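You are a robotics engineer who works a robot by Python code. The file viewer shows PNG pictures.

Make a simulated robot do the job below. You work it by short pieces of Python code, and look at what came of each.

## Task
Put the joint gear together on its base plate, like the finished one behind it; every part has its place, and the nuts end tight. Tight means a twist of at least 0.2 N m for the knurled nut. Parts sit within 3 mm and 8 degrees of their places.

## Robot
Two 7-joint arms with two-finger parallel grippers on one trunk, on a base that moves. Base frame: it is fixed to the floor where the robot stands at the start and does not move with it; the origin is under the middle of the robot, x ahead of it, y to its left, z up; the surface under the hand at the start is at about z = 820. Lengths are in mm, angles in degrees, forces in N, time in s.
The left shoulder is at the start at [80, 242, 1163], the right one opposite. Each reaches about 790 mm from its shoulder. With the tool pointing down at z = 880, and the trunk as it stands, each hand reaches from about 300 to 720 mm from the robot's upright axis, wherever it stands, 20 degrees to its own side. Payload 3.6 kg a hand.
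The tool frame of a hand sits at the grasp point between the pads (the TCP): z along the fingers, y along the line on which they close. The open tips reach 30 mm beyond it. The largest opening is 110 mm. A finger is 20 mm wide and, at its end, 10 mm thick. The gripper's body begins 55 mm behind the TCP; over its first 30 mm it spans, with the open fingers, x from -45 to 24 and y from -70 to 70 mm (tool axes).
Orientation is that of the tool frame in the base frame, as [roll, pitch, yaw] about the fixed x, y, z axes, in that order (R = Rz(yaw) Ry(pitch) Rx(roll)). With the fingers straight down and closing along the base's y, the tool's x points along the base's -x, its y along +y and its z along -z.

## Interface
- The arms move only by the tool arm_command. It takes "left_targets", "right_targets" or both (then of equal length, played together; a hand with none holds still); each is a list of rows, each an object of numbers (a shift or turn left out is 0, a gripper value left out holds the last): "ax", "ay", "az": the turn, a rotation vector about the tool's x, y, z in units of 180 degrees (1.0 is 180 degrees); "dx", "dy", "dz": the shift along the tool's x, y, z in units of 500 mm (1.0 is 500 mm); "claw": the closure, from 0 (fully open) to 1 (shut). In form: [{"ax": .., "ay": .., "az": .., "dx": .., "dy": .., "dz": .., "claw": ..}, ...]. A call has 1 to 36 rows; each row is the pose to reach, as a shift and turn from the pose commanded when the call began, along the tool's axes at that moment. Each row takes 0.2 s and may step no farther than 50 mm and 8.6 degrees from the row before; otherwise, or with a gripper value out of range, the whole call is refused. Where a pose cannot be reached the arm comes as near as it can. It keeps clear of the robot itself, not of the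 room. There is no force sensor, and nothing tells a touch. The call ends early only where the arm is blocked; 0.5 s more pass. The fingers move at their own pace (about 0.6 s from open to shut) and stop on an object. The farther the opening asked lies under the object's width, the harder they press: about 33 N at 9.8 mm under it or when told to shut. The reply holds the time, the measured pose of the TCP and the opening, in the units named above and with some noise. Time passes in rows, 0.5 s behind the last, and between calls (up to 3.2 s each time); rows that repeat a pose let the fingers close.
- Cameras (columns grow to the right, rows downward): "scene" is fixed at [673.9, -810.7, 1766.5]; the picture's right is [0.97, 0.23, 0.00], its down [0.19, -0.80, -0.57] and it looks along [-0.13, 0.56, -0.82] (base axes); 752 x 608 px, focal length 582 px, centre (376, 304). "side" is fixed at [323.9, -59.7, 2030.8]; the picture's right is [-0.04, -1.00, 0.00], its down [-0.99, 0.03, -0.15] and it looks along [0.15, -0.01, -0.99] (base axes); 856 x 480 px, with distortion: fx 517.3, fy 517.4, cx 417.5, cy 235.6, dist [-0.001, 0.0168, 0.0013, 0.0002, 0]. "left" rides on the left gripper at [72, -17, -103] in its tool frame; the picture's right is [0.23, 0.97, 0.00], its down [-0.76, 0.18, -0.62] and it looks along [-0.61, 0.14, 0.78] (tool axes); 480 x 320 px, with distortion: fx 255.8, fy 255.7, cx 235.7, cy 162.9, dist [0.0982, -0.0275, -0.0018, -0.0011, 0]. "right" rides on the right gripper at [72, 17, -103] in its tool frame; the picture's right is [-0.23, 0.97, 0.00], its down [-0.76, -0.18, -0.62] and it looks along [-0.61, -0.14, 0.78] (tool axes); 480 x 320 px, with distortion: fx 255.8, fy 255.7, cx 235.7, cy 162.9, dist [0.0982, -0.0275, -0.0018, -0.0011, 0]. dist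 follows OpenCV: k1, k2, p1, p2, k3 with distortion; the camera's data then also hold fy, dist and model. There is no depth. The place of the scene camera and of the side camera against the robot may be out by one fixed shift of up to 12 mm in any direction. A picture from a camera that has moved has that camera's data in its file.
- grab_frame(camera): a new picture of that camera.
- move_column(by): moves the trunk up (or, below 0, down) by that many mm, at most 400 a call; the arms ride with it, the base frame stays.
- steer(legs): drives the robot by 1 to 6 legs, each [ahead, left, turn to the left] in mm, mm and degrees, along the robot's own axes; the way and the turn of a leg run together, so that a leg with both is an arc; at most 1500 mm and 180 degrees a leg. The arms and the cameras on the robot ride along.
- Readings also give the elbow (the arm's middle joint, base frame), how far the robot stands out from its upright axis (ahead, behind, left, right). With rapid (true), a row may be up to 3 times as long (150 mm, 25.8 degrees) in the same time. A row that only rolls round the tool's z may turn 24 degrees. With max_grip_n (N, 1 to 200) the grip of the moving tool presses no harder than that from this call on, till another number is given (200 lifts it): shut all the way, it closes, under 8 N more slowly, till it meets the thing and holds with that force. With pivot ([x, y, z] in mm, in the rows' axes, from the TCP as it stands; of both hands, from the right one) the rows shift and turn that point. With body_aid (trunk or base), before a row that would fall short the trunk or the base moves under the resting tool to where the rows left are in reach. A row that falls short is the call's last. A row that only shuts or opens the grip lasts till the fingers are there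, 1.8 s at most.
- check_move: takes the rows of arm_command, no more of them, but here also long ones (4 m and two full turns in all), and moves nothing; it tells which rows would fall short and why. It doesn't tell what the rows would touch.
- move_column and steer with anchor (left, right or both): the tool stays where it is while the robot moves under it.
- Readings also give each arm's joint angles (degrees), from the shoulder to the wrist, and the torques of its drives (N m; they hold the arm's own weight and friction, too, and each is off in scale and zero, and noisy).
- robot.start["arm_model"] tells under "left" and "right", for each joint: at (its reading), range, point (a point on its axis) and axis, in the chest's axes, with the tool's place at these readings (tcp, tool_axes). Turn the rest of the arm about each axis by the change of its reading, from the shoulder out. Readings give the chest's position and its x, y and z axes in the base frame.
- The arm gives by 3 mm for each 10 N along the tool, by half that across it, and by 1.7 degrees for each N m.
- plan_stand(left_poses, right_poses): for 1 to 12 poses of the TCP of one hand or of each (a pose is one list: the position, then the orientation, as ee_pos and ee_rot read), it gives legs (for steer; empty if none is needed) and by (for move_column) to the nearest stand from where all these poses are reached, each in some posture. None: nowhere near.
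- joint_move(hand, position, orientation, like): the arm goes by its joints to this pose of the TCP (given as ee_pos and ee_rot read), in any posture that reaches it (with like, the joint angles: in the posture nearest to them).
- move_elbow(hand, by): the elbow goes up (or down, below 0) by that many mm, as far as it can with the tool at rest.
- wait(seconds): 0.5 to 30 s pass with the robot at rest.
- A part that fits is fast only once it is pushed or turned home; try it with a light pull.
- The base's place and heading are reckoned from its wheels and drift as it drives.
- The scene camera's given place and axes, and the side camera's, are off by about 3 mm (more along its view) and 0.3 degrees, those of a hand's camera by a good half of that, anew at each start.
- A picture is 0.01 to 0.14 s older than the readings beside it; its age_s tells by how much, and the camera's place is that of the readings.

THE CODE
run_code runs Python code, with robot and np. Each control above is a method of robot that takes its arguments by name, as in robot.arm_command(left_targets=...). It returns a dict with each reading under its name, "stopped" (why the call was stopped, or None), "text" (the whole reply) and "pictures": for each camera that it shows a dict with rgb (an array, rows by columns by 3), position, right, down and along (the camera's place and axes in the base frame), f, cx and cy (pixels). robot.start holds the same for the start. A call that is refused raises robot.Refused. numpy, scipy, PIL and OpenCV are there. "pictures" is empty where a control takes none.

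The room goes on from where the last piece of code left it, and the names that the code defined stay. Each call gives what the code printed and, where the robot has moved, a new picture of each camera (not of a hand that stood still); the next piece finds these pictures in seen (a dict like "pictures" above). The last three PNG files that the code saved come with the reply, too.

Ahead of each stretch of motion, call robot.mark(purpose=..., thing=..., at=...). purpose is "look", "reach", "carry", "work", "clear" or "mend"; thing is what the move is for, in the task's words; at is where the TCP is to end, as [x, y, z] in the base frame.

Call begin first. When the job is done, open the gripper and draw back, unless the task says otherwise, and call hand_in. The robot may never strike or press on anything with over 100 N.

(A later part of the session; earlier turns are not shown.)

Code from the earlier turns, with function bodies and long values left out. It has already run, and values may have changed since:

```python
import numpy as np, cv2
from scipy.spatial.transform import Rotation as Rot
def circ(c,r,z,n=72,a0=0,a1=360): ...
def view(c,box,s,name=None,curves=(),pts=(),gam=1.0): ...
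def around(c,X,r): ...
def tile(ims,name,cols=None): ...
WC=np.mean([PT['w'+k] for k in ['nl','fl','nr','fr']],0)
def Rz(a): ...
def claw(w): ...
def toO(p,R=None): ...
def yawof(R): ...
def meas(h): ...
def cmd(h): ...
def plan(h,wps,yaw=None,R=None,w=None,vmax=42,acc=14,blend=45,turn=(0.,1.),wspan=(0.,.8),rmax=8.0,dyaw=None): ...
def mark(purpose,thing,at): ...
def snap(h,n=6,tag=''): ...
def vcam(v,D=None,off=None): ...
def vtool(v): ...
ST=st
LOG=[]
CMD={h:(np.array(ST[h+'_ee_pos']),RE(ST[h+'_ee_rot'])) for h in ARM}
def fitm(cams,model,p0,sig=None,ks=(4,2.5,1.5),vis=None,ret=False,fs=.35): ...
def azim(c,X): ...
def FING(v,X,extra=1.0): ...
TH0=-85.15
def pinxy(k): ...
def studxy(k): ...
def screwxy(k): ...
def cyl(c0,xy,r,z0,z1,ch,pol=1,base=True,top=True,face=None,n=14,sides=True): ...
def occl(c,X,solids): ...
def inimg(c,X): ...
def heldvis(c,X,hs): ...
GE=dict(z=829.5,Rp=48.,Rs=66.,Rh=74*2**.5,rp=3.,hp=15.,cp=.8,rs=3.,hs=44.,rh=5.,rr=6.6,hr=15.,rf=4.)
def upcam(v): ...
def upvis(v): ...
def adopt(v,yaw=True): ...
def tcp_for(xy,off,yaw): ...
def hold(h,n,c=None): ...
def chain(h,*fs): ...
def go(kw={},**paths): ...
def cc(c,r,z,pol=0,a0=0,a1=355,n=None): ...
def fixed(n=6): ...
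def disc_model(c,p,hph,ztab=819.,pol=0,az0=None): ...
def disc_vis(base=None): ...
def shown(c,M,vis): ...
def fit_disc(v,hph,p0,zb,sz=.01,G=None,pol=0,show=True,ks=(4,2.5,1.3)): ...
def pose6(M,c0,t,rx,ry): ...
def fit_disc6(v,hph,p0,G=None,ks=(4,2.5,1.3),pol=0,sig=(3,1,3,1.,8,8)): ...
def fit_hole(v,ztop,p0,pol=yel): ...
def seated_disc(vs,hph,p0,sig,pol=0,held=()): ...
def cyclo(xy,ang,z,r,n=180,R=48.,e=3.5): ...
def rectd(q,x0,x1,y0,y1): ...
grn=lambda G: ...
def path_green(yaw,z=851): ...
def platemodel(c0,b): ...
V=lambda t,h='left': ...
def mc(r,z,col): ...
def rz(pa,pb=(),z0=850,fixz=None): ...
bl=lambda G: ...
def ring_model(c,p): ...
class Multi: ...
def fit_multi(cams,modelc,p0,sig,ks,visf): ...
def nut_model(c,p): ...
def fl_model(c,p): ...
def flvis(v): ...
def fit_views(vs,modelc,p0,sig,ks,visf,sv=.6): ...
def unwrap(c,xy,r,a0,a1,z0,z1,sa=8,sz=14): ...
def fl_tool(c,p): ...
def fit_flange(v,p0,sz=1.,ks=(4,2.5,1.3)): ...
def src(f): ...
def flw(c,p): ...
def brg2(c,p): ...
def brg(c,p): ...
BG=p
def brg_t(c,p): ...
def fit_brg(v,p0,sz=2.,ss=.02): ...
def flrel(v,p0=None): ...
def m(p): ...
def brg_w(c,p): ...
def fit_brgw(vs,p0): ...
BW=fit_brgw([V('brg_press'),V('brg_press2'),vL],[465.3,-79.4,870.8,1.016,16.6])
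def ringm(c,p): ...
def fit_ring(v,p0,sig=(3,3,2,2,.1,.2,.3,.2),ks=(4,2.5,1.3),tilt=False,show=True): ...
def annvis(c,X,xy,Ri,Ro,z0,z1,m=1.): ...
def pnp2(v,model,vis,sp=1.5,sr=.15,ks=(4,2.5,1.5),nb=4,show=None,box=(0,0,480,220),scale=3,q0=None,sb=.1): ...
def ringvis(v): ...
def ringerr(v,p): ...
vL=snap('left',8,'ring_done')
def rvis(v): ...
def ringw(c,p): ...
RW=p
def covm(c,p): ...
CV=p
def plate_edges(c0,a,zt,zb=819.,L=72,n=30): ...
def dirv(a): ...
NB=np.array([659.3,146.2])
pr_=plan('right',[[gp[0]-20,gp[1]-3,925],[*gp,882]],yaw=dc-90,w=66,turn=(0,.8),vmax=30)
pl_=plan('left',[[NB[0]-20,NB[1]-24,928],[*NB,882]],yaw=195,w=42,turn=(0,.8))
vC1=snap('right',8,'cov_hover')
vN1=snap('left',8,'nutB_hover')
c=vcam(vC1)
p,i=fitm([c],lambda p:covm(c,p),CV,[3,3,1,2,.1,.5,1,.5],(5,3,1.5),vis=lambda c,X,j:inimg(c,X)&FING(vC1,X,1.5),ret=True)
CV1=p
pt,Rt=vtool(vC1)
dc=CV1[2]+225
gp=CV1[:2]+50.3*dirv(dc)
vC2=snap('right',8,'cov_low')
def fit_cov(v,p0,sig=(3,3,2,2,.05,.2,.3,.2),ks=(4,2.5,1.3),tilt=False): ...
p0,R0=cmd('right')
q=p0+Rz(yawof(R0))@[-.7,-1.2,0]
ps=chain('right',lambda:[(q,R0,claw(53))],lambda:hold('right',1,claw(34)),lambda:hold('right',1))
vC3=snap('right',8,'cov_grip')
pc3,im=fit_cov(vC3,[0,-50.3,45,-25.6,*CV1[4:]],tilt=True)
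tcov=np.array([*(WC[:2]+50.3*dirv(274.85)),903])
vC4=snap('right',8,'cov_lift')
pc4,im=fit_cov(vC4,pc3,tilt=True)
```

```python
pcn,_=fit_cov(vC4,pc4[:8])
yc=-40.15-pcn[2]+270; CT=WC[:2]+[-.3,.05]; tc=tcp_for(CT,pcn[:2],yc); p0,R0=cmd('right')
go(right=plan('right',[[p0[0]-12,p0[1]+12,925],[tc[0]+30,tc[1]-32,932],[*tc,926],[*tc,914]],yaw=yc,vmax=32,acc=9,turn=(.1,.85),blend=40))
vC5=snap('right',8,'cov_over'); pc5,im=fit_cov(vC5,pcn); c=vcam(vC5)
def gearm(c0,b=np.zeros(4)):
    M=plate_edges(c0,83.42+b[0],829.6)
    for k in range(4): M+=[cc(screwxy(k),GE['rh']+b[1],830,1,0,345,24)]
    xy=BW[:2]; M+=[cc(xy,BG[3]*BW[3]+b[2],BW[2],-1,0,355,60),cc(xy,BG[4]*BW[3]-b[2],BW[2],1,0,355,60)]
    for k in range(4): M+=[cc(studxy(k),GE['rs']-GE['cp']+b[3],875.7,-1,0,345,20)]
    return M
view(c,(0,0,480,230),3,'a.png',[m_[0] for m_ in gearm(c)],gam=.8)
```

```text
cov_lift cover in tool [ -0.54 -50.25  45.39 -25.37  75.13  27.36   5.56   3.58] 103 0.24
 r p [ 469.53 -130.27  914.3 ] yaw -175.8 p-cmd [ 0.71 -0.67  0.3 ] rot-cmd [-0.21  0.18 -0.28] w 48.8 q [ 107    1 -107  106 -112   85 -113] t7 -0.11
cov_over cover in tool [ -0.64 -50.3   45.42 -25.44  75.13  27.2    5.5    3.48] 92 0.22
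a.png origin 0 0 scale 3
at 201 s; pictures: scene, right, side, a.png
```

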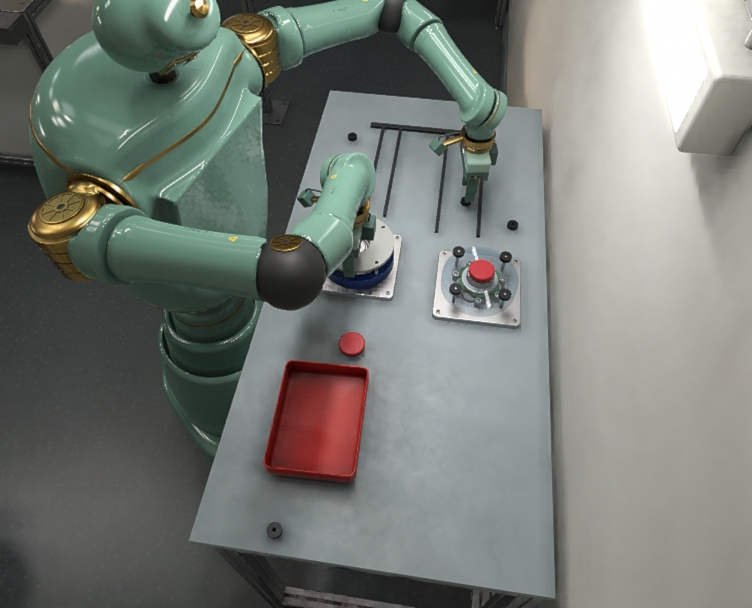

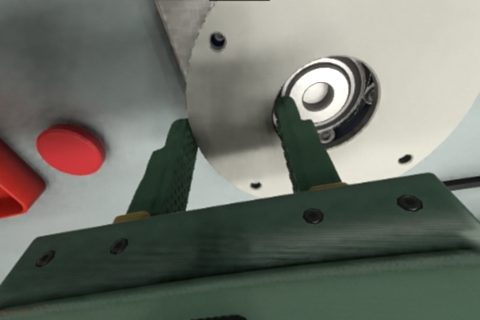

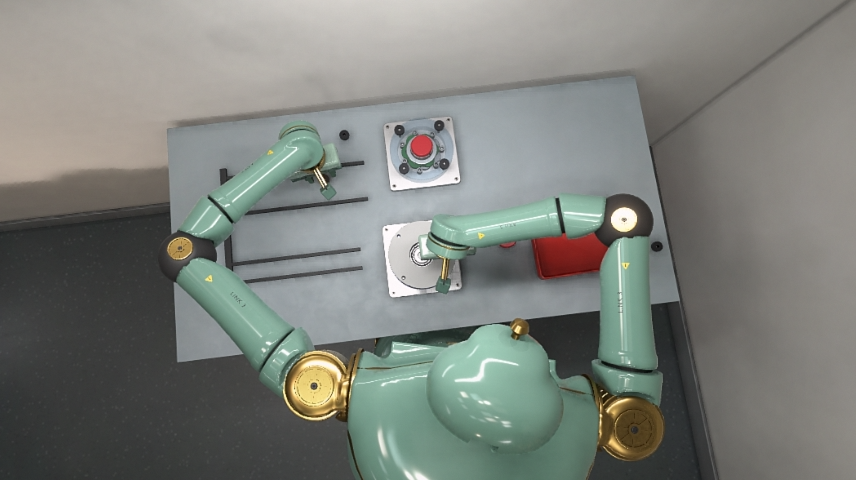

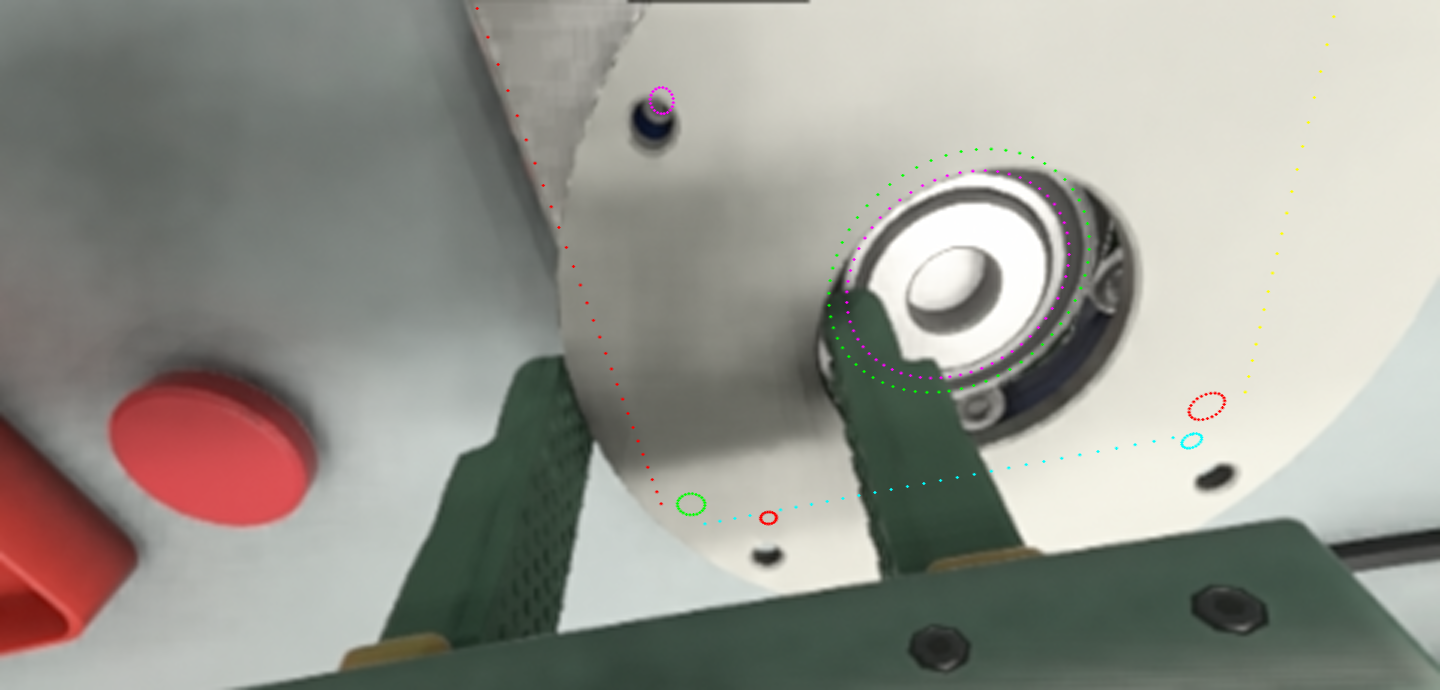

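```python
BW=fit_brgw([V('brg_done'),V('ring_done'),V('ring_down'),V('ring_in')],BW)
vs=[V('brg_done'),V('ring_done'),V('ring_down'),V('ring_in')]; cams=[v['cam'] for v in vs]
def bossm(c,p): az=azim(c,p[:2]); return [cc(p[:2],p[3],p[2],1,az+50,az+310,40)]
BO,i=fitm(cams,lambda p:sum([bossm(c,p) for c in cams],[]),[465.8,-79.3,872.5,9.33],[2,2,2,.3],(3,2,1.3),vis=lambda c,X,j:(cams[j] is c)*inimg(c,X),ret=True); print('boss',BO,BO[:2]-WC[:2],i['mad'])
def gearm(c0,b=np.zeros(4)):
    M=plate_edges(c0,83.42+b[0],829.6)
    for k in range(4): M+=[cc(screwxy(k),GE['rh']+b[1],830,1,0,345,24)]
    xy=BW[:2]; M+=[cc(xy,BG[3]*BW[3]+b[2],BW[2],-1,0,355,60),cc(xy,BG[4]*BW[3]-b[2],BW[2],1,0,355,60)]+bossm(c0,BO)
    for k in range(4): M+=[cc(studxy(k),GE['rs']-GE['cp']+b[3],875.7,-1,0,345,20)]
    for k in range(7): M+=[cc(pinxy(k),GE['rf']+.1,846.8,1,0,345,24)]+cyl(c0,pinxy(k),GE['rp'],830,846.8,GE['cp'],1,base=False,top=False,sides=False,face=-1)
    return M
def covvis(v,p):
    pt,Rt=vtool(v); F=np.diag([1.,-1,-1]); cen=pt+Rt@F@[p[0],p[1],p[3]]; y=yawof(Rt)
    Hs=[cen[:2]+66*dirv(y+p[2]+90*k) for k in range(4)]
    def f(c,X,c0,Xr):
        ok=annvis(c0,Xr,cen[:2],27.4,75,cen[2]-5,cen[2],1.)
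        for h in Hs: ok|=annvis(c0,Xr,h,3.4,1e4,cen[2]-4.5,cen[2]-.6,.3)
        return ok&occl(c,X,[(BW[:2],26.3,854,871.2),(WC[:2],35,847,854.3)])&(annvis(c,X,RW[:2],57.3,75,830,856.4,.8))
    return f
def coverr(v,p):
    pt,Rt=v['tool']; F=np.diag([1.,-1,-1]); cen=pt+Rt@F@[p[0],p[1],p[3]-5]; ang=(yawof(Rt)+p[2]-(TH0+45)+45)%90-45
    print('cover bottom centre-WC',cen[:2]-WC[:2],'z %.2f'%cen[2],'angle %.2f'%ang); return cen[:2]-CT,ang
c=pnp2(vC5,gearm,covvis(vC5,pc5),sp=2,sr=.2,ks=(4,2.5,1.5),show='a.png',box=(140,0,400,170),scale=5)
print('seen-cmd',vC5['tool'][0]-cmd('right')[0]); e,a=coverr(vC5,pc5)
view(c,around(c,[*studxy(3),878],16),20,'b.png',[circ(studxy(3),1.92,875.7,24),circ(studxy(3),2.87,874.75,24)],gam=.7)
```

```text
bearing [464.99 -79.55 871.73   1.01  16.59] 1.0110119911451418 off [-0.76 -0.05] bottom 855.1351272633382 650 0.12
boss [465.29 -79.28 873.7    9.21] [-0.46  0.22] 0.10882205039609885
pnp cov_over dcam [-0.3   1.1  -1.06  0.17 -0.08 -0.22] b [0.04 0.   0.06 0.  ] n 114 mad 0.19 sd [0.51 0.49 0.41 0.15 0.18 0.15] TCP [ 469.22 -129.45  912.98] yaw -175.91 tilt [-0.1  -0.17]
a.png origin 140 0 scale 5
seen-cmd [ 0.41  0.14 -1.02]
cover bottom centre-WC [0.48 0.18] z 882.40 angle -0.34
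b.png origin 201 20 scale 20
at 201 s; pictures: a.png, b.png
```

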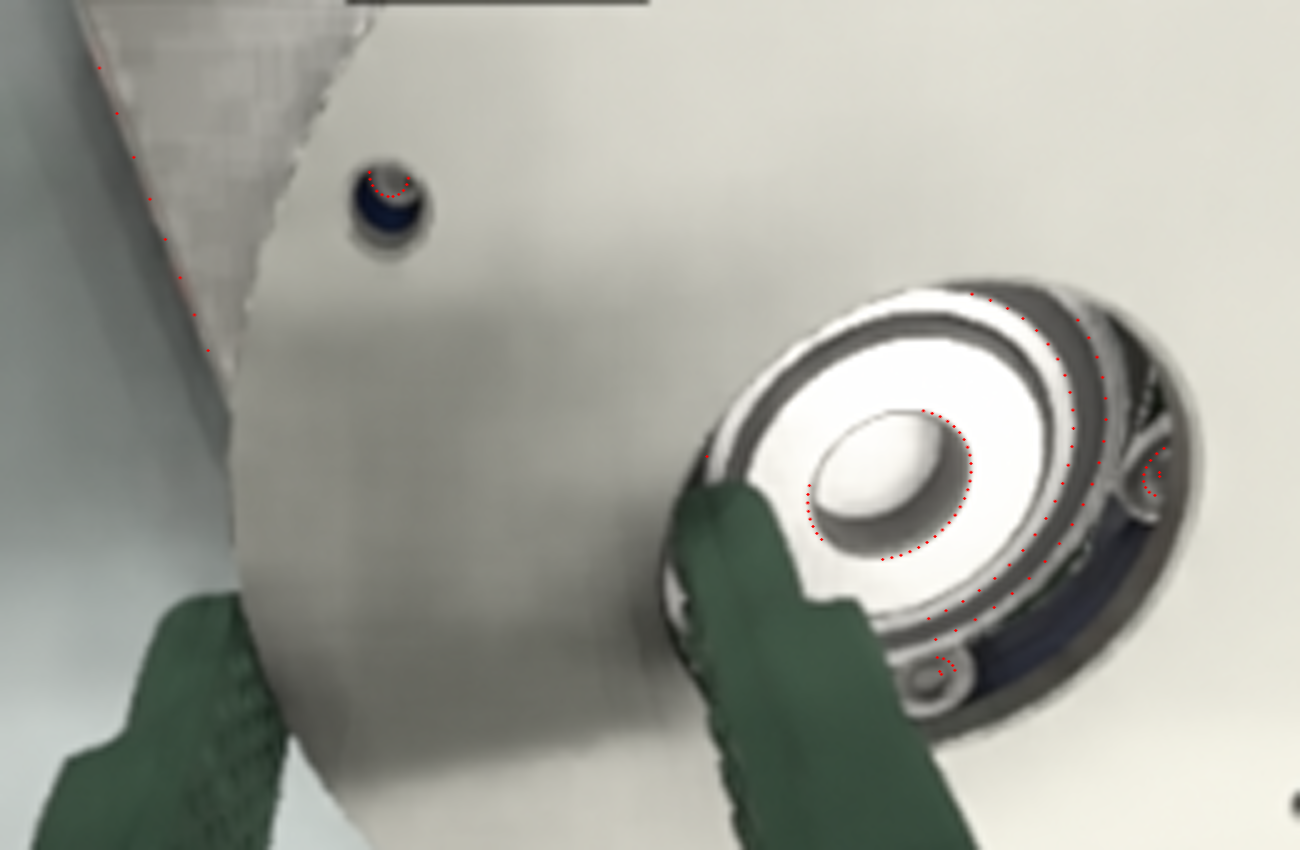

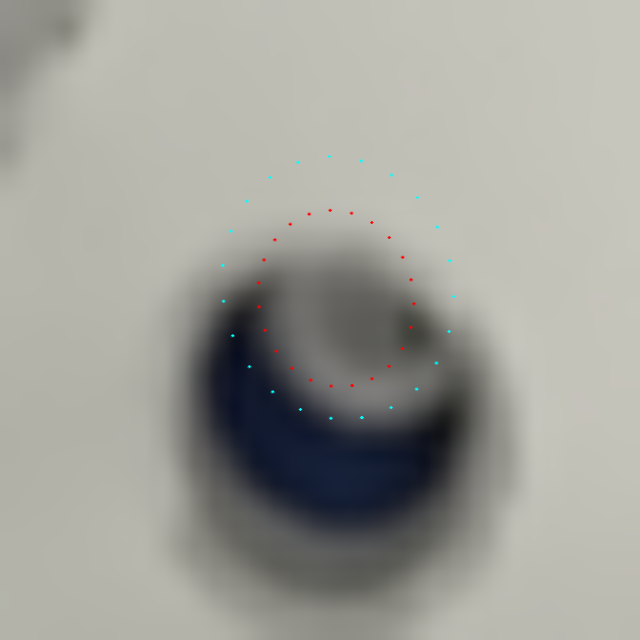

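```python
def gearm(c0,b=np.zeros(4)):
    M=plate_edges(c0,83.42+b[0],829.6,n=60)
    for k in range(4): M+=[cc(screwxy(k),GE['rh']+b[1],830,1,0,345,24)]
    xy=BW[:2]; M+=[cc(xy,BG[3]*BW[3]+b[2],BW[2],-1,0,355,60),cc(xy,BG[4]*BW[3]-b[2],BW[2],1,0,355,60)]+bossm(c0,BO)
    for k in range(4): az=azim(c0,studxy(k)); M+=[cc(studxy(k),GE['rs']+b[3],874.75,-1,az+90,az+270,20)]
    for k in range(7): M+=[cc(pinxy(k),GE['rf']+.1,846.8,1,0,345,24)]
    return M
c=pnp2(vC5,gearm,covvis(vC5,pc5),sp=2,sr=.2); e,a=coverr(vC5,pc5)
adopt(vC5); p0,R0=cmd('right'); R1=Rz(-a*.8)@R0
cen=p0[:2]+(Rz(yawof(R0))@[pc5[0],pc5[1],0])[:2]; t=tcp_for(cen-e*.9,pc5[:2],yawof(R1))
go(right=[(np.array([*t,z]),R1,None) for z in (911.5,909.5,908.3)])
vC6=snap('right',8,'cov_over2'); pc6,im=fit_cov(vC6,pc5)
c=pnp2(vC6,gearm,covvis(vC6,pc6),sp=2,sr=.2,show='a.png',box=(140,0,400,170),scale=5)
print('seen-cmd',vC6['tool'][0]-cmd('right')[0]); e,a=coverr(vC6,pc6)
view(c,around(c,[*studxy(3),878],16),20,'b.png',[circ(studxy(3),1.92,875.7,24),circ(studxy(3),2.87,874.75,24)],gam=.7)
```

```text
pnp cov_over dcam [-0.21  0.67 -1.12  0.28 -0.07 -0.12] b [ 0.06 -0.    0.06 -0.01] n 121 mad 0.19 sd [0.47 0.53 0.37 0.15 0.18 0.14] TCP [ 469.32 -129.54  912.89] yaw -175.80 tilt [-0.11 -0.05]
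cover bottom centre-WC [0.48 0.15] z 882.41 angle -0.23
adopt: seen-cmd [ 0.51  0.06 -1.11] dyaw -0.27
 r p [ 467.93 -130.87  909.7 ] yaw -175.2 p-cmd [-0.86 -1.26  1.4 ] rot-cmd [0.08 0.31 0.4 ] w 48.8 q [ 106    1 -107  106 -114   86 -114] t7 -0.11
cov_over2 cover in tool [ -0.66 -50.31  45.43 -25.55  75.13  27.22   5.53   3.48] 98 0.23
pnp cov_over2 dcam [ 0.88  0.14 -1.75  0.33 -0.02  0.07] b [ 0.07 -0.    0.05 -0.07] n 126 mad 0.19 sd [0.44 0.48 0.37 0.15 0.18 0.14] TCP [ 468.33 -130.11  907.39] yaw -175.15 tilt [-0.34  0.3 ]
a.png origin 140 0 scale 5
seen-cmd [-0.46 -0.5  -0.91]
cover bottom centre-WC [-1.19 -0.26] z 877.13 angle 0.43
b.png origin 203 25 scale 20
at 202 s; pictures: scene, right, side, a.png, b.png
```

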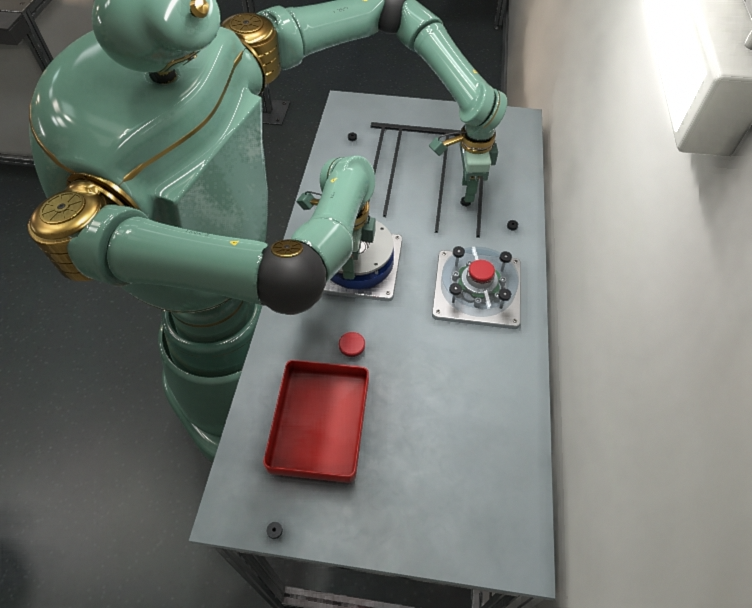

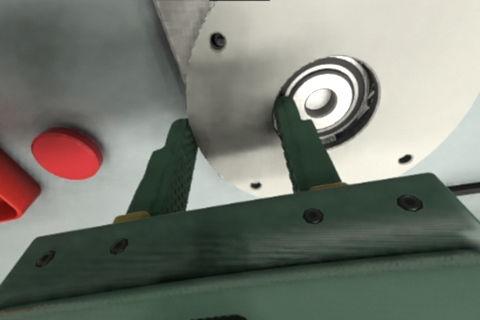

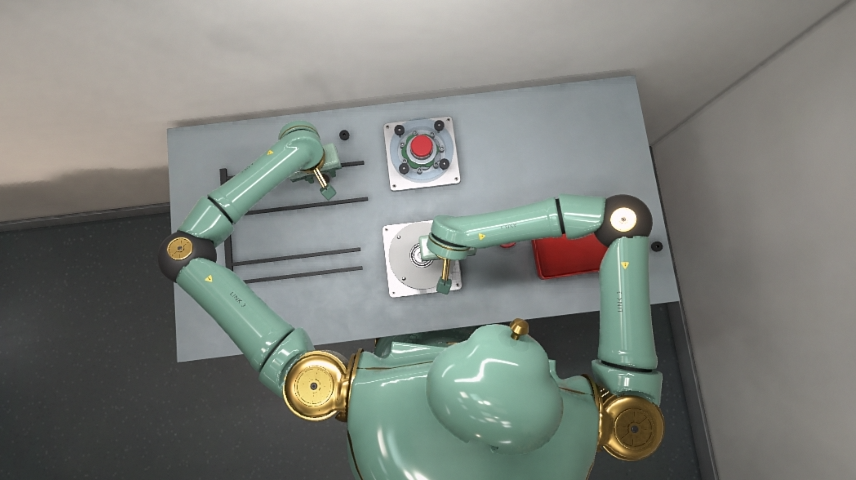

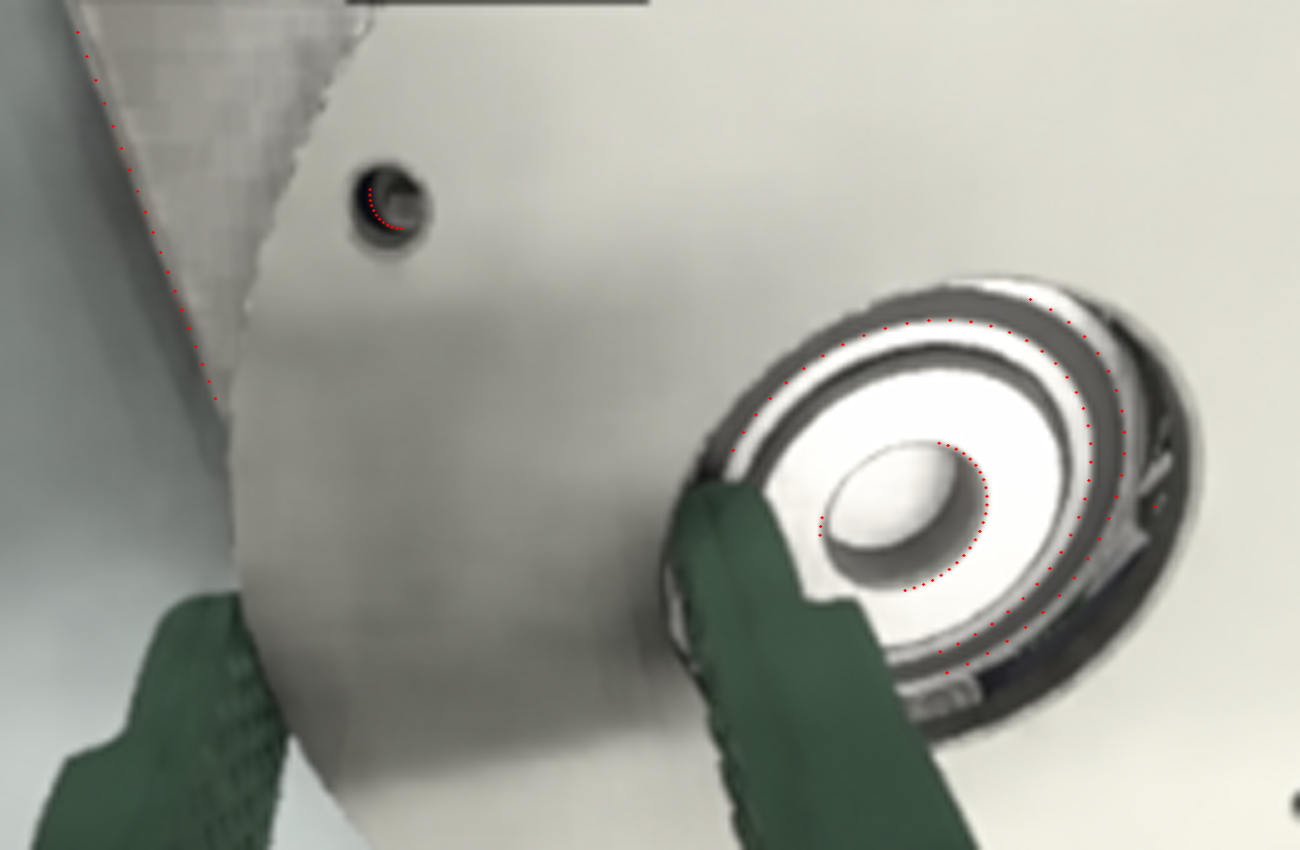

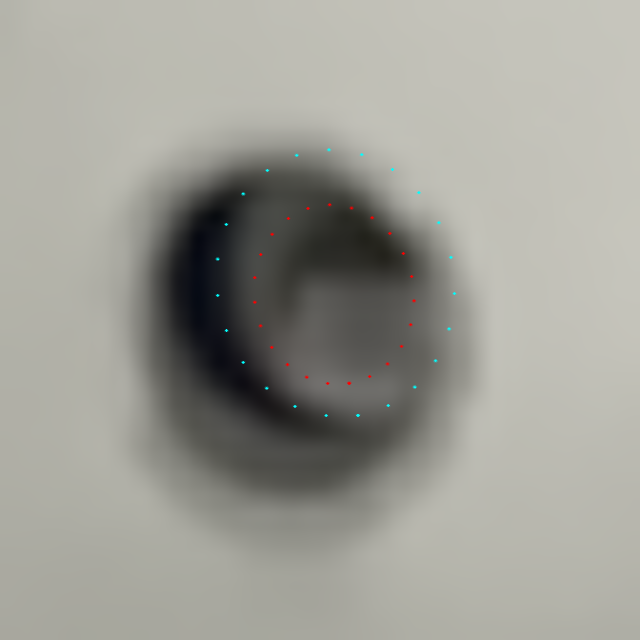

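```python
adopt(vC6); p0,R0=cmd('right'); R1=Rz(-a*.45)@R0
cen=p0[:2]+(Rz(yawof(R0))@[pc6[0],pc6[1],0])[:2]; t=tcp_for(cen-e*.6,pc6[:2],yawof(R1))
go(right=[(np.array([*t,z]),R1,None) for z in (907.2,906.4,905.2,904,902.8)])
vC7=snap('right',8,'cov_in'); pc7,im=fit_cov(vC7,pc6); pc7t,_=fit_cov(vC7,pc6,tilt=True); _=fit_cov(vC6,pc6,tilt=True)
c=pnp2(vC7,gearm,covvis(vC7,pc7),sp=2,sr=.2)
print('seen-cmd',vC7['tool'][0]-cmd('right')[0]); e,a=coverr(vC7,pc7)
view(c,(170,10,430,200),5,'a.png',[],gam=.8)
cs,ct=fixed(10); tile([view(cam,around(cam,[*WC[:2],870],45),7) for cam in (cs,ct)],'b.png')
```

```text
adopt: seen-cmd [-0.46 -0.5  -0.91] dyaw 0.47
 r p [ 469.22 -128.67  906.6 ] yaw -175.5 p-cmd [0.52 1.27 3.8 ] rot-cmd [ 0.28  0.32 -0.18] w 48.8 q [ 105    1 -107  106 -114   85 -113] t7 -0.14
cov_in cover in tool [ -0.59 -50.28  45.44 -25.52  75.14  27.21   5.63   3.46] 103 0.2
cov_in cover in tool [ -0.7  -50.27  45.49 -25.81  75.14  27.25   5.59   3.47  -0.16   0.35] 98 0.15
cov_over2 cover in tool [ -0.77 -50.3   45.48 -25.86  75.14  27.27   5.56   3.48  -0.13   0.41] 99 0.17
pnp cov_in dcam [ 0.83  1.43 -2.01  0.1  -0.07 -0.1 ] b [ 0.02 -0.    0.04 -0.03] n 127 mad 0.16 sd [0.41 0.43 0.32 0.13 0.17 0.14] TCP [ 468.74 -129.26  904.28] yaw -175.60 tilt [-0.2   0.43]
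seen-cmd [0.05 0.67 1.48]
cover bottom centre-WC [-0.37  0.65] z 874.15 angle -0.01
a.png origin 170 10 scale 5
at 203 s; pictures: scene, right, side, a.png, b.png
```

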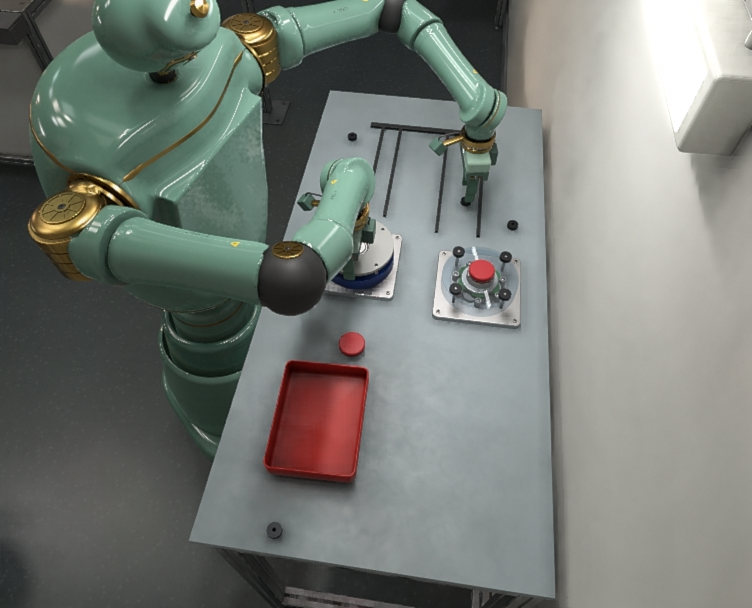

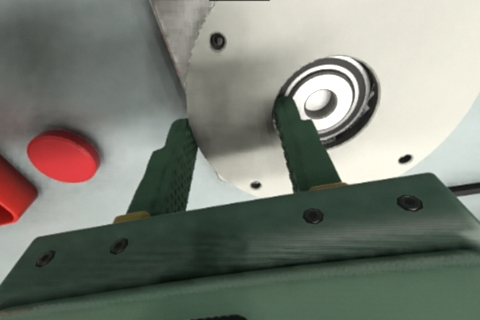

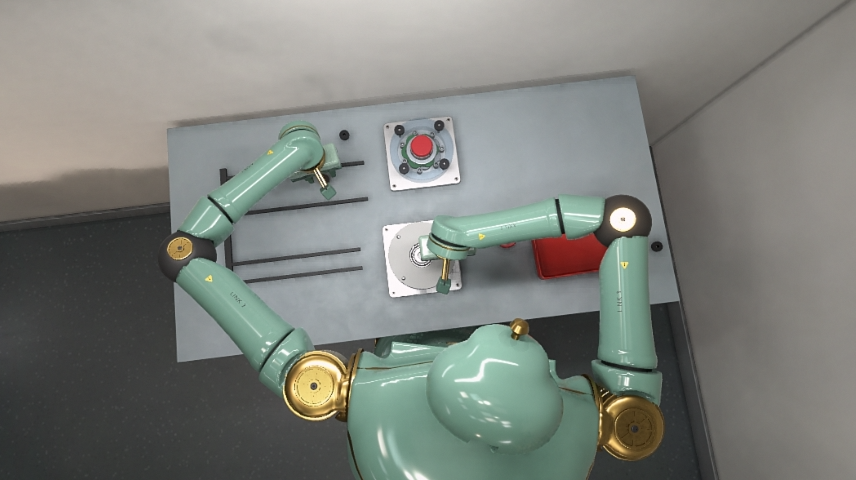

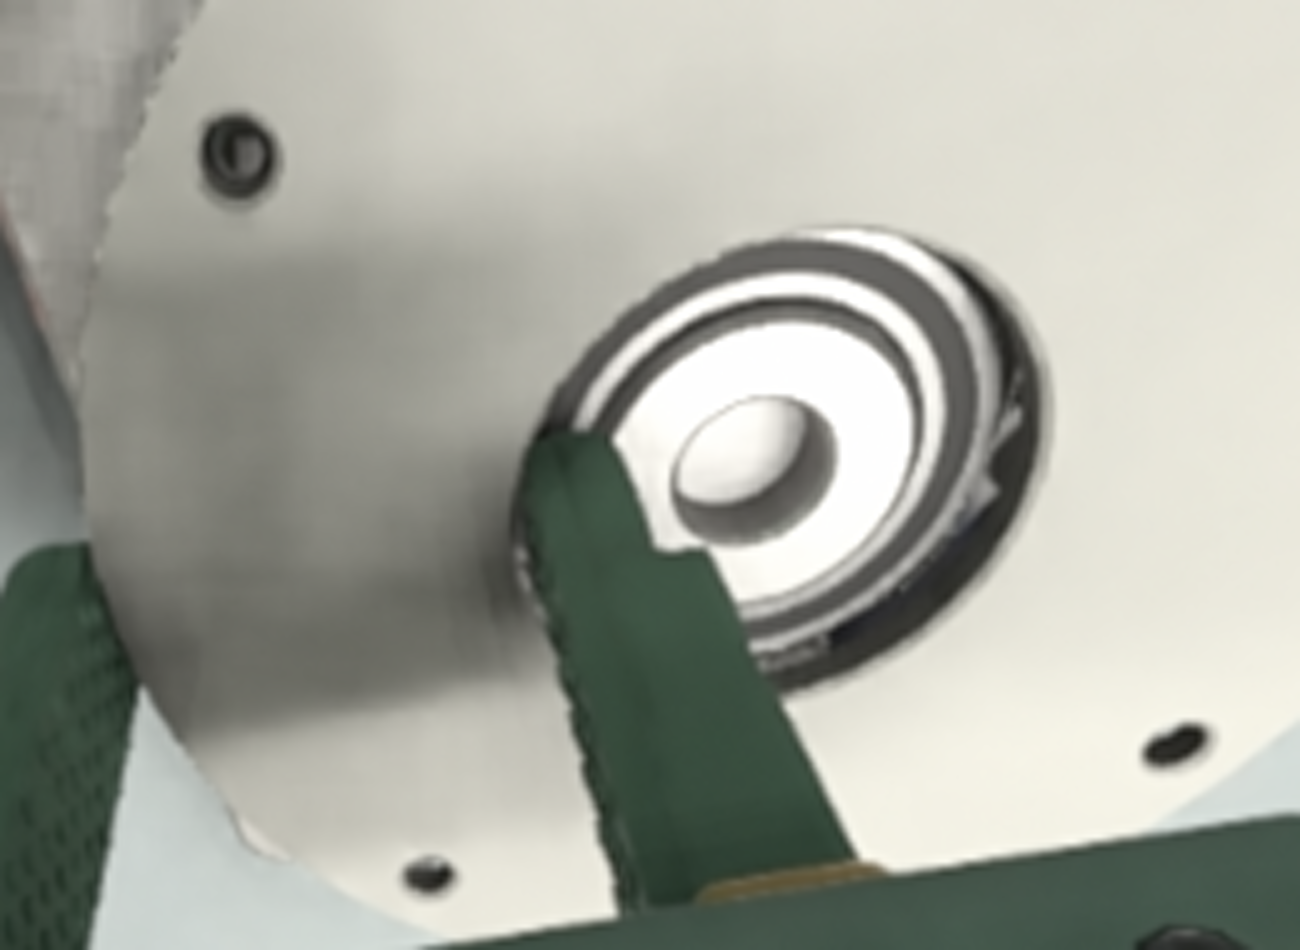

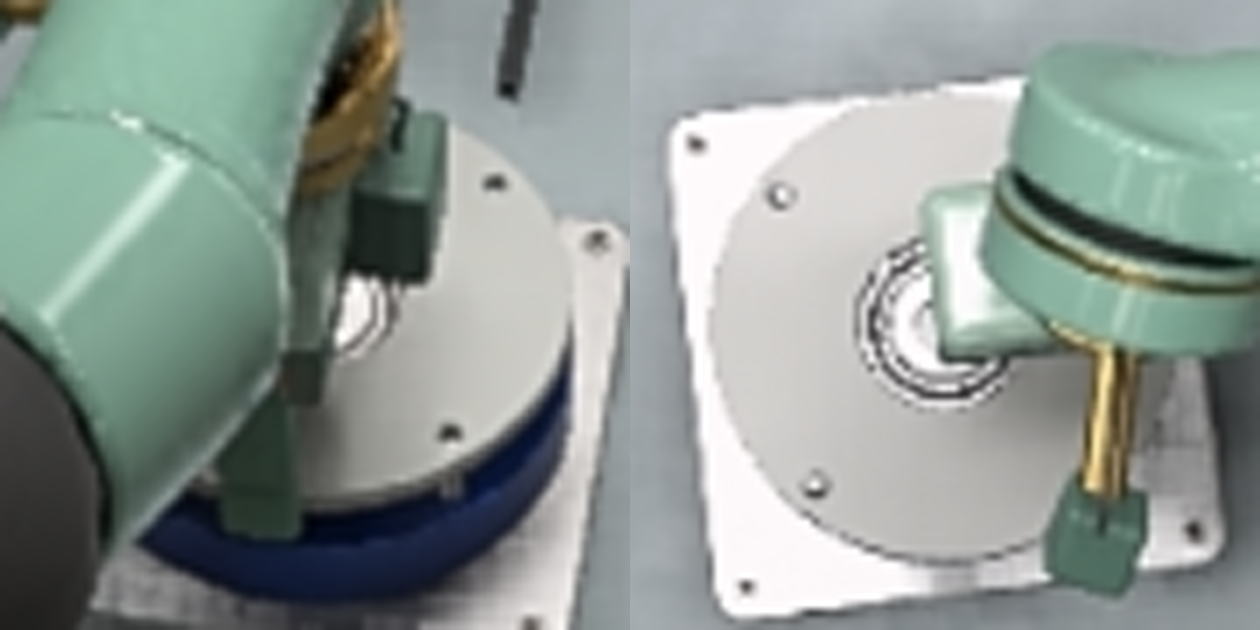

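```python
p0,R0=cmd('right')
mark('clear','cover',[p0[0],p0[1],925])
a_=p0+[0,0,.8]
ps=chain('right',lambda:[(a_,R0,claw(60))]*3,lambda:plan('right',[[a_[0],a_[1],925]],vmax=14,acc=7))
go(right=ps)
vC8=snap('right',8,'cov_done'); c=vcam(vC8)
view(c,(150,0,470,200),4,'a.png',[],gam=.9)
cs,ct=fixed(10); tile([view(cam,around(cam,[*WC[:2],860],45),7) for cam in (cs,ct)],'b.png')
```

```text
r p [ 468.93 -130.97  927.4 ] yaw -175.6 p-cmd [ 0.24 -1.03  2.4 ] rot-cmd [-0.03  0.4  -0.28] w 60.0 q [ 108    1 -105  107 -112   87 -114] t7 -0.04
a.png origin 150 0 scale 4
at 205 s; pictures: scene, right, side, a.png, b.png
```

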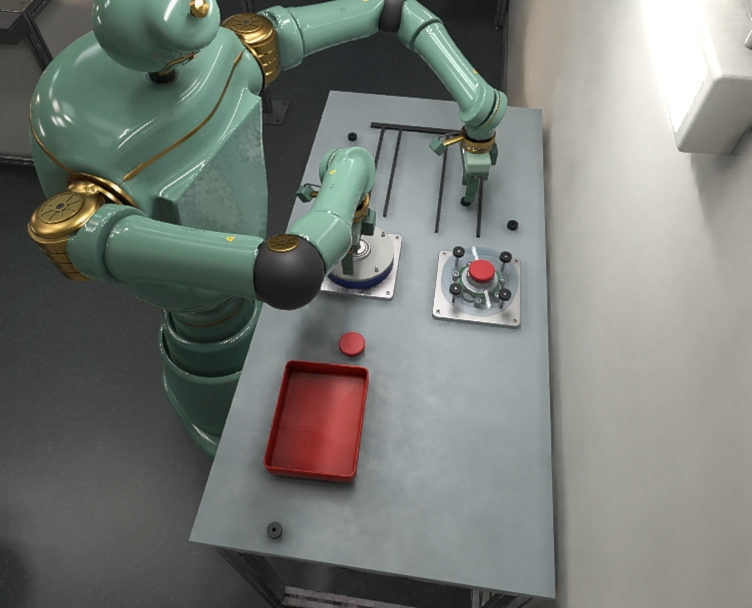

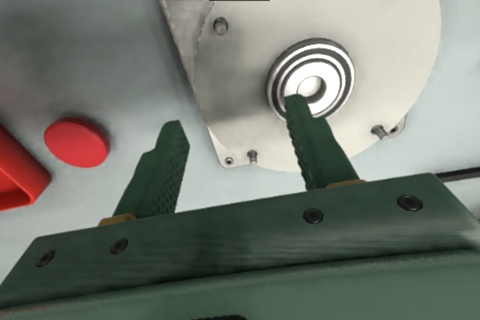

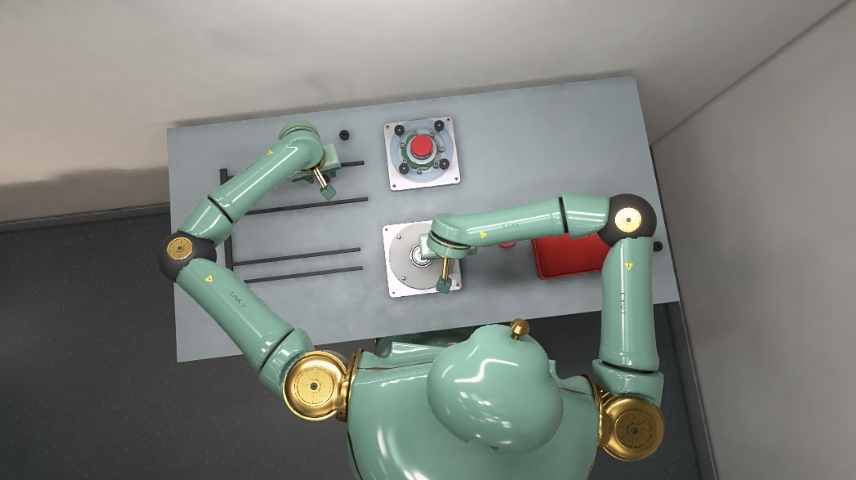

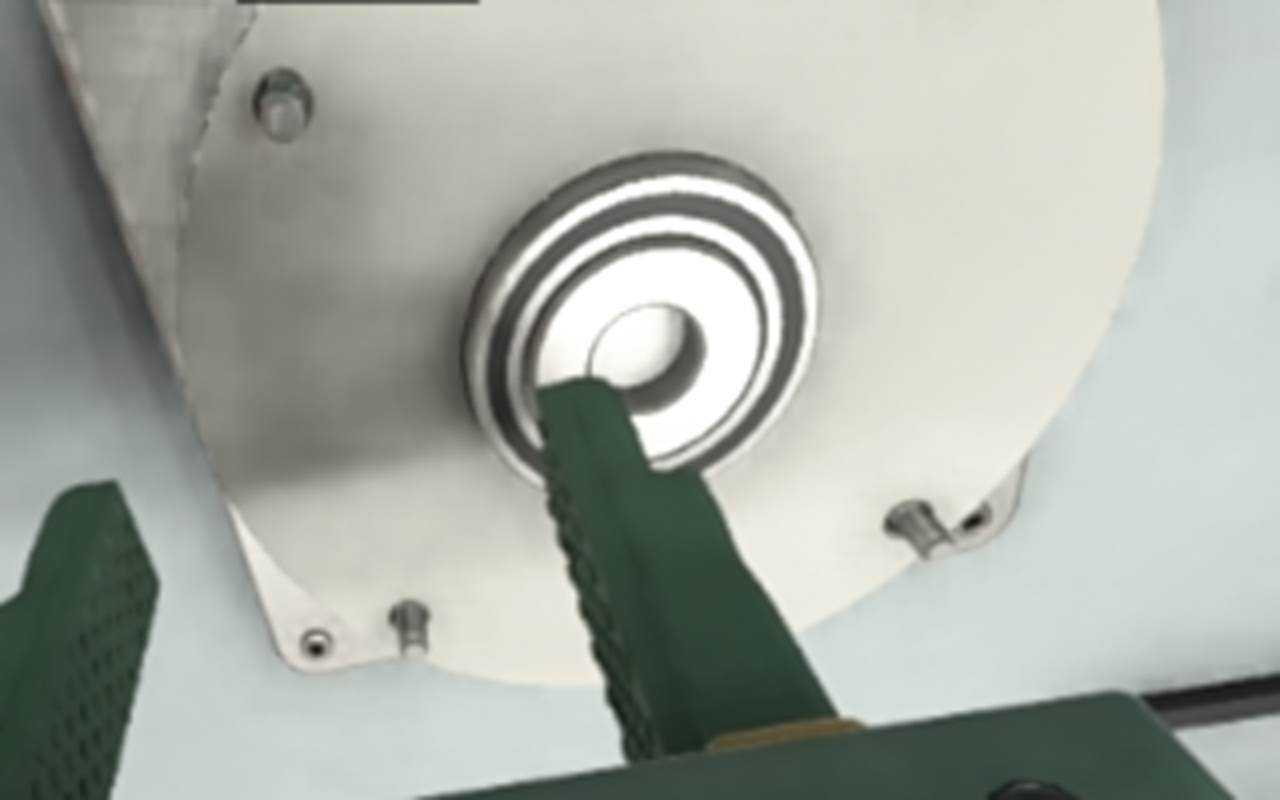

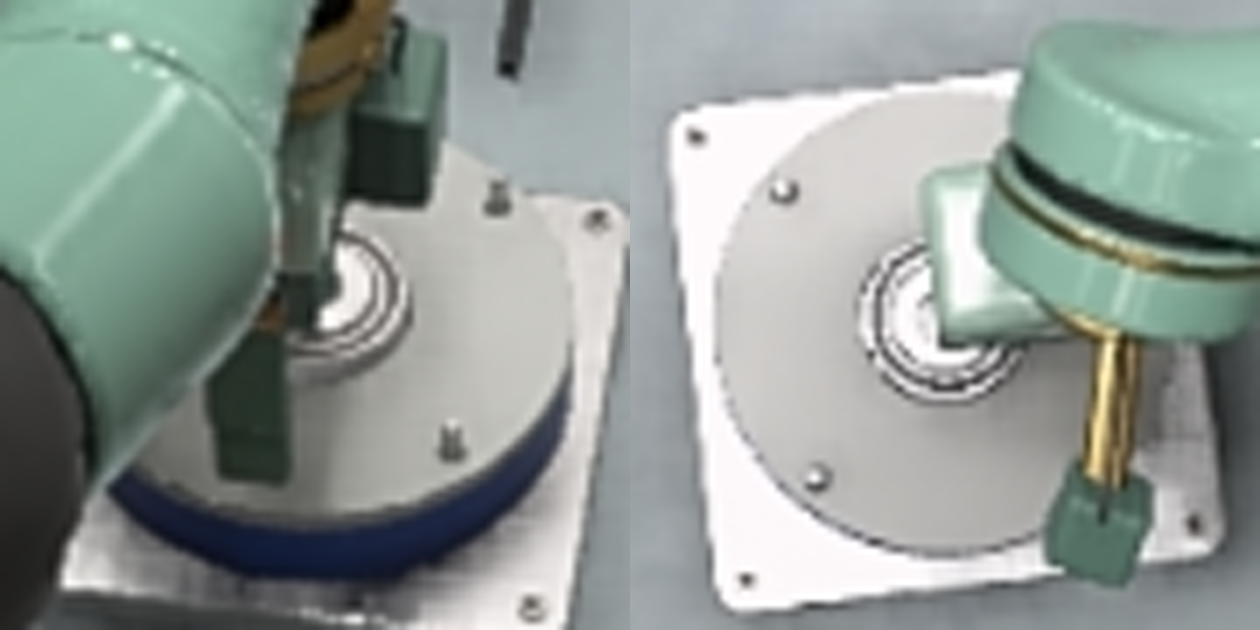

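```python
NUTS={}   # stud -> top z of the nut on it
COVZ=861.6
def topm(c0,b=np.zeros(4),cover=None):
    M=plate_edges(c0,83.42+b[0],829.6,n=50)
    for k in range(4): M+=[cc(screwxy(k),GE['rh']+b[1],830,1,0,345,24)]
    xy=BW[:2]; M+=[cc(xy,BG[3]*BW[3]+b[2],BW[2],-1,0,355,60),cc(xy,BG[4]*BW[3]-b[2],BW[2],1,0,355,60)]+bossm(c0,BO)
    for k in range(4):
        if k not in NUTS: M+=cyl(c0,studxy(k),GE['rs']+b[3],COVZ+3,875.7,.95,1,base=False,top=False,n=12)
    return M
def topvis(v,held=()):
    pt,Rt=vtool(v); hs=[((pt+Rt@[hx,hy,0])[:2],r,pt[2]-zb,pt[2]-zt) for hx,hy,r,zt,zb in held]
    sol=[(BW[:2],26.3,860,871.2)]+[(studxy(k),12,COVZ,z) for k,z in NUTS.items()]+[(studxy(k),3,COVZ,875.7) for k in range(4)]
    return lambda c,X,c0,Xr:annvis(c,X,WC[:2],-5,75.2,830,COVZ,1.)&occl(c,X,sol)&heldvis(c0,Xr,hs)
c=pnp2(vC8,topm,topvis(vC8),sp=2,sr=.2,show='a.png',box=(150,0,470,200),scale=4)
def covw(p):
    xy=p[:2]; Q=Rot.from_rotvec(np.radians([p[3],p[4],0])).as_matrix(); o=np.array([*xy,p[2]])
    M=[cc(xy,75.13,p[2],0,0,357,120)]+[cc(xy+66*dirv(TH0+45+90*k),p[5],p[2],1,azim(c,studxy(k))-70,azim(c,studxy(k))+70,10) for k in range(4)]
    return [((X-o)@Q.T+o,(Xn-o)@Q.T+o,pol) for X,Xn,pol in M]
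p,i=fitm([c],covw,[*WC[:2],862,0,0,3.8],[.5,.5,3,1,1,.4],(4,2.5,1.3),vis=lambda c,X,j:inimg(c,X)&FING(vC8,X,1.5),ret=True); print('cover',p,p[:2]-WC[:2],i['n'],i['mad']); CW=p
print('bearing now',fit_brgw([vC8],BW))
c=vcam(vN1)
p,i=fitm([c],lambda p:nut_model(c,p),[659.3,146.2,12,832.5,824,3.2],[3,3,.3,1,1.5,.3],(4,2.5,1.3),vis=lambda c,X,j:inimg(c,X)&FING(vN1,X,1.5),ret=True); print('nut',p,i['n'],i['mad']); N1=p
view(c,around(c,[*p[:2],828],32),12,'b.png',[m_[0] for m_ in nut_model(c,p)],gam=.55)
print(vtool(vN1)[0])
```

```text
pnp cov_done dcam [-2.03  2.06 -0.3   0.04 -0.38 -0.38] b [0.01 0.02 0.11 0.07] n 235 mad 0.18 sd [0.35 0.28 0.32 0.09 0.13 0.08] TCP [ 467.05 -129.15  926.87] yaw -175.86 tilt [ 0.09 -0.06]
a.png origin 150 0 scale 4
cover [465.59 -79.58 862.7    0.59  -0.55   3.97] [-0.15 -0.08] 95 0.20996332359087957
bearing [465.53 -79.32 870.77   1.01  14.12] 1.0140849346986318 off [-0.22  0.19] bottom 856.6528462572015 127 0.21
bearing now [465.53 -79.32 870.77   1.01  14.12]
nut [657.77 143.4   11.68 832.26 823.64   3.19] 69 0.08308519137613861
b.png origin 205 65 scale 12
[659.54 144.13 884.08]
at 205 s; pictures: a.png, b.png
```

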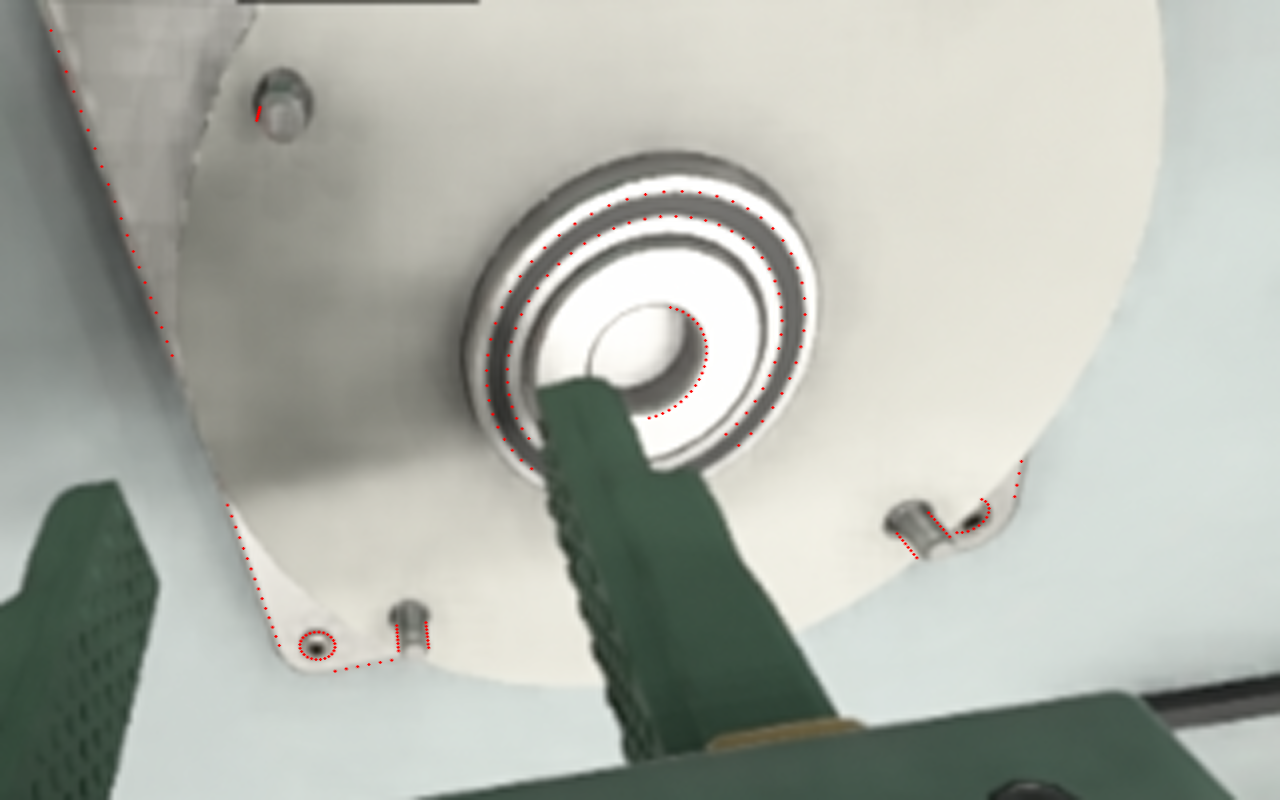

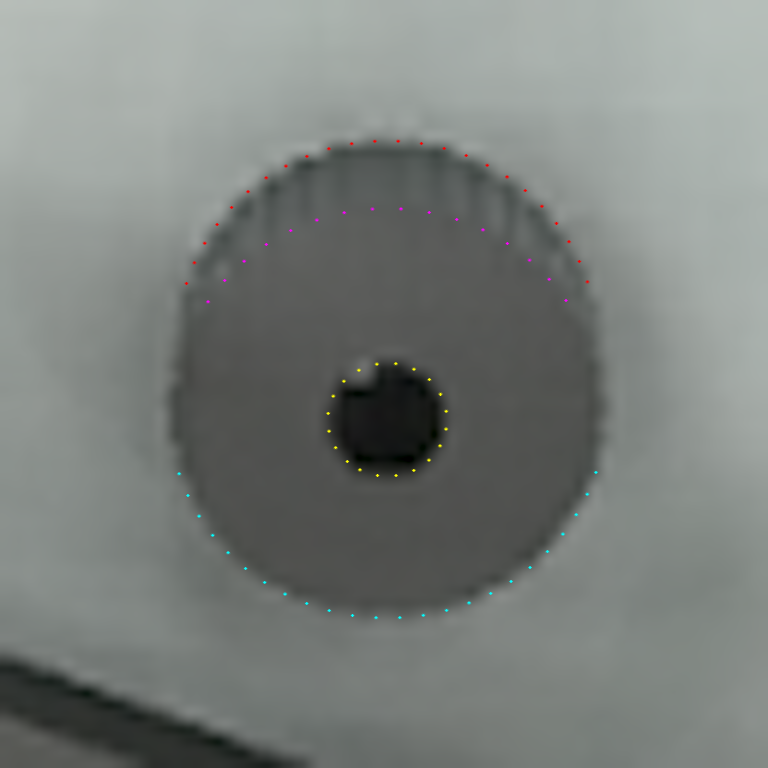

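```python
COVZ=862.2; adopt(vC8)
pt,Rt=vtool(vN1); CMD['left']=toO(pt,Rz(-.4)@cmd('left')[1])
ND=np.array([471.5,-628.])
mark('reach','knurled nut',[N1[0]+.3,N1[1],853.3])
t=N1[:2]+[.3,0]
pl_=chain('left',lambda:plan('left',[[*t,868],[*t,853.3]],yaw=195,w=33,wspan=(0,.6),vmax=13,acc=5,blend=6),lambda:hold('left',1),lambda:hold('left',3,claw(10)))
pr_=plan('right',[[ND[0],ND[1]+35,930],[*ND,882]],yaw=130,w=42,turn=(0,.85))
go(left=pl_,right=pr_)
vN2=snap('left',8,'nutB_grip'); vD1=snap('right',8,'nutD_hover')
def fit_nut(v,p0=(0,0,11.9,-20.3,-29,3.2),sig=(3,3,.03,2,2,.2),ks=(4,2.5,1.3)):
    cu=upcam(v); bv=upvis(v)
    p,i=fitm([cu],lambda p:nut_model(cu,p),list(p0),list(sig),ks,vis=lambda c,X,j:inimg(c,X)&bv(c,X,j,1.),ret=True)
    print(v['tag'],'nut in tool',p,i['n'],round(i['mad'],2)); return p,view(cu,around(cu,[p[0],p[1],p[3]-3],45),8,None,[m[0] for m in nut_model(cu,p)],gam=.55)
pn,im=fit_nut(vN2); tile([im],'a.png')
```

```text
adopt: seen-cmd [-1.64  0.79  1.87] dyaw -0.52
 l p [659.4  144.06 853.1 ] yaw -165.2 p-cmd [ 1.33  0.66 -0.2 ] rot-cmd [-0.19 -0.05 -0.22] w 22.4 q [  93   59 -102   95  110  -85   85] t7 0.06
 r p [ 475.45 -628.94  882.5 ] yaw 130.5 p-cmd [ 3.95 -0.94  0.5 ] rot-cmd [-0.06  0.08  0.48] w 41.9 q [ 113   76 -123  105 -116   84 -135] t7 -0.08
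nutB_grip nut in tool [ -0.88   0.03  11.9  -20.92 -29.53   3.26] 54 0.11
at 208 s; pictures: scene, right, left, side, a.png
```

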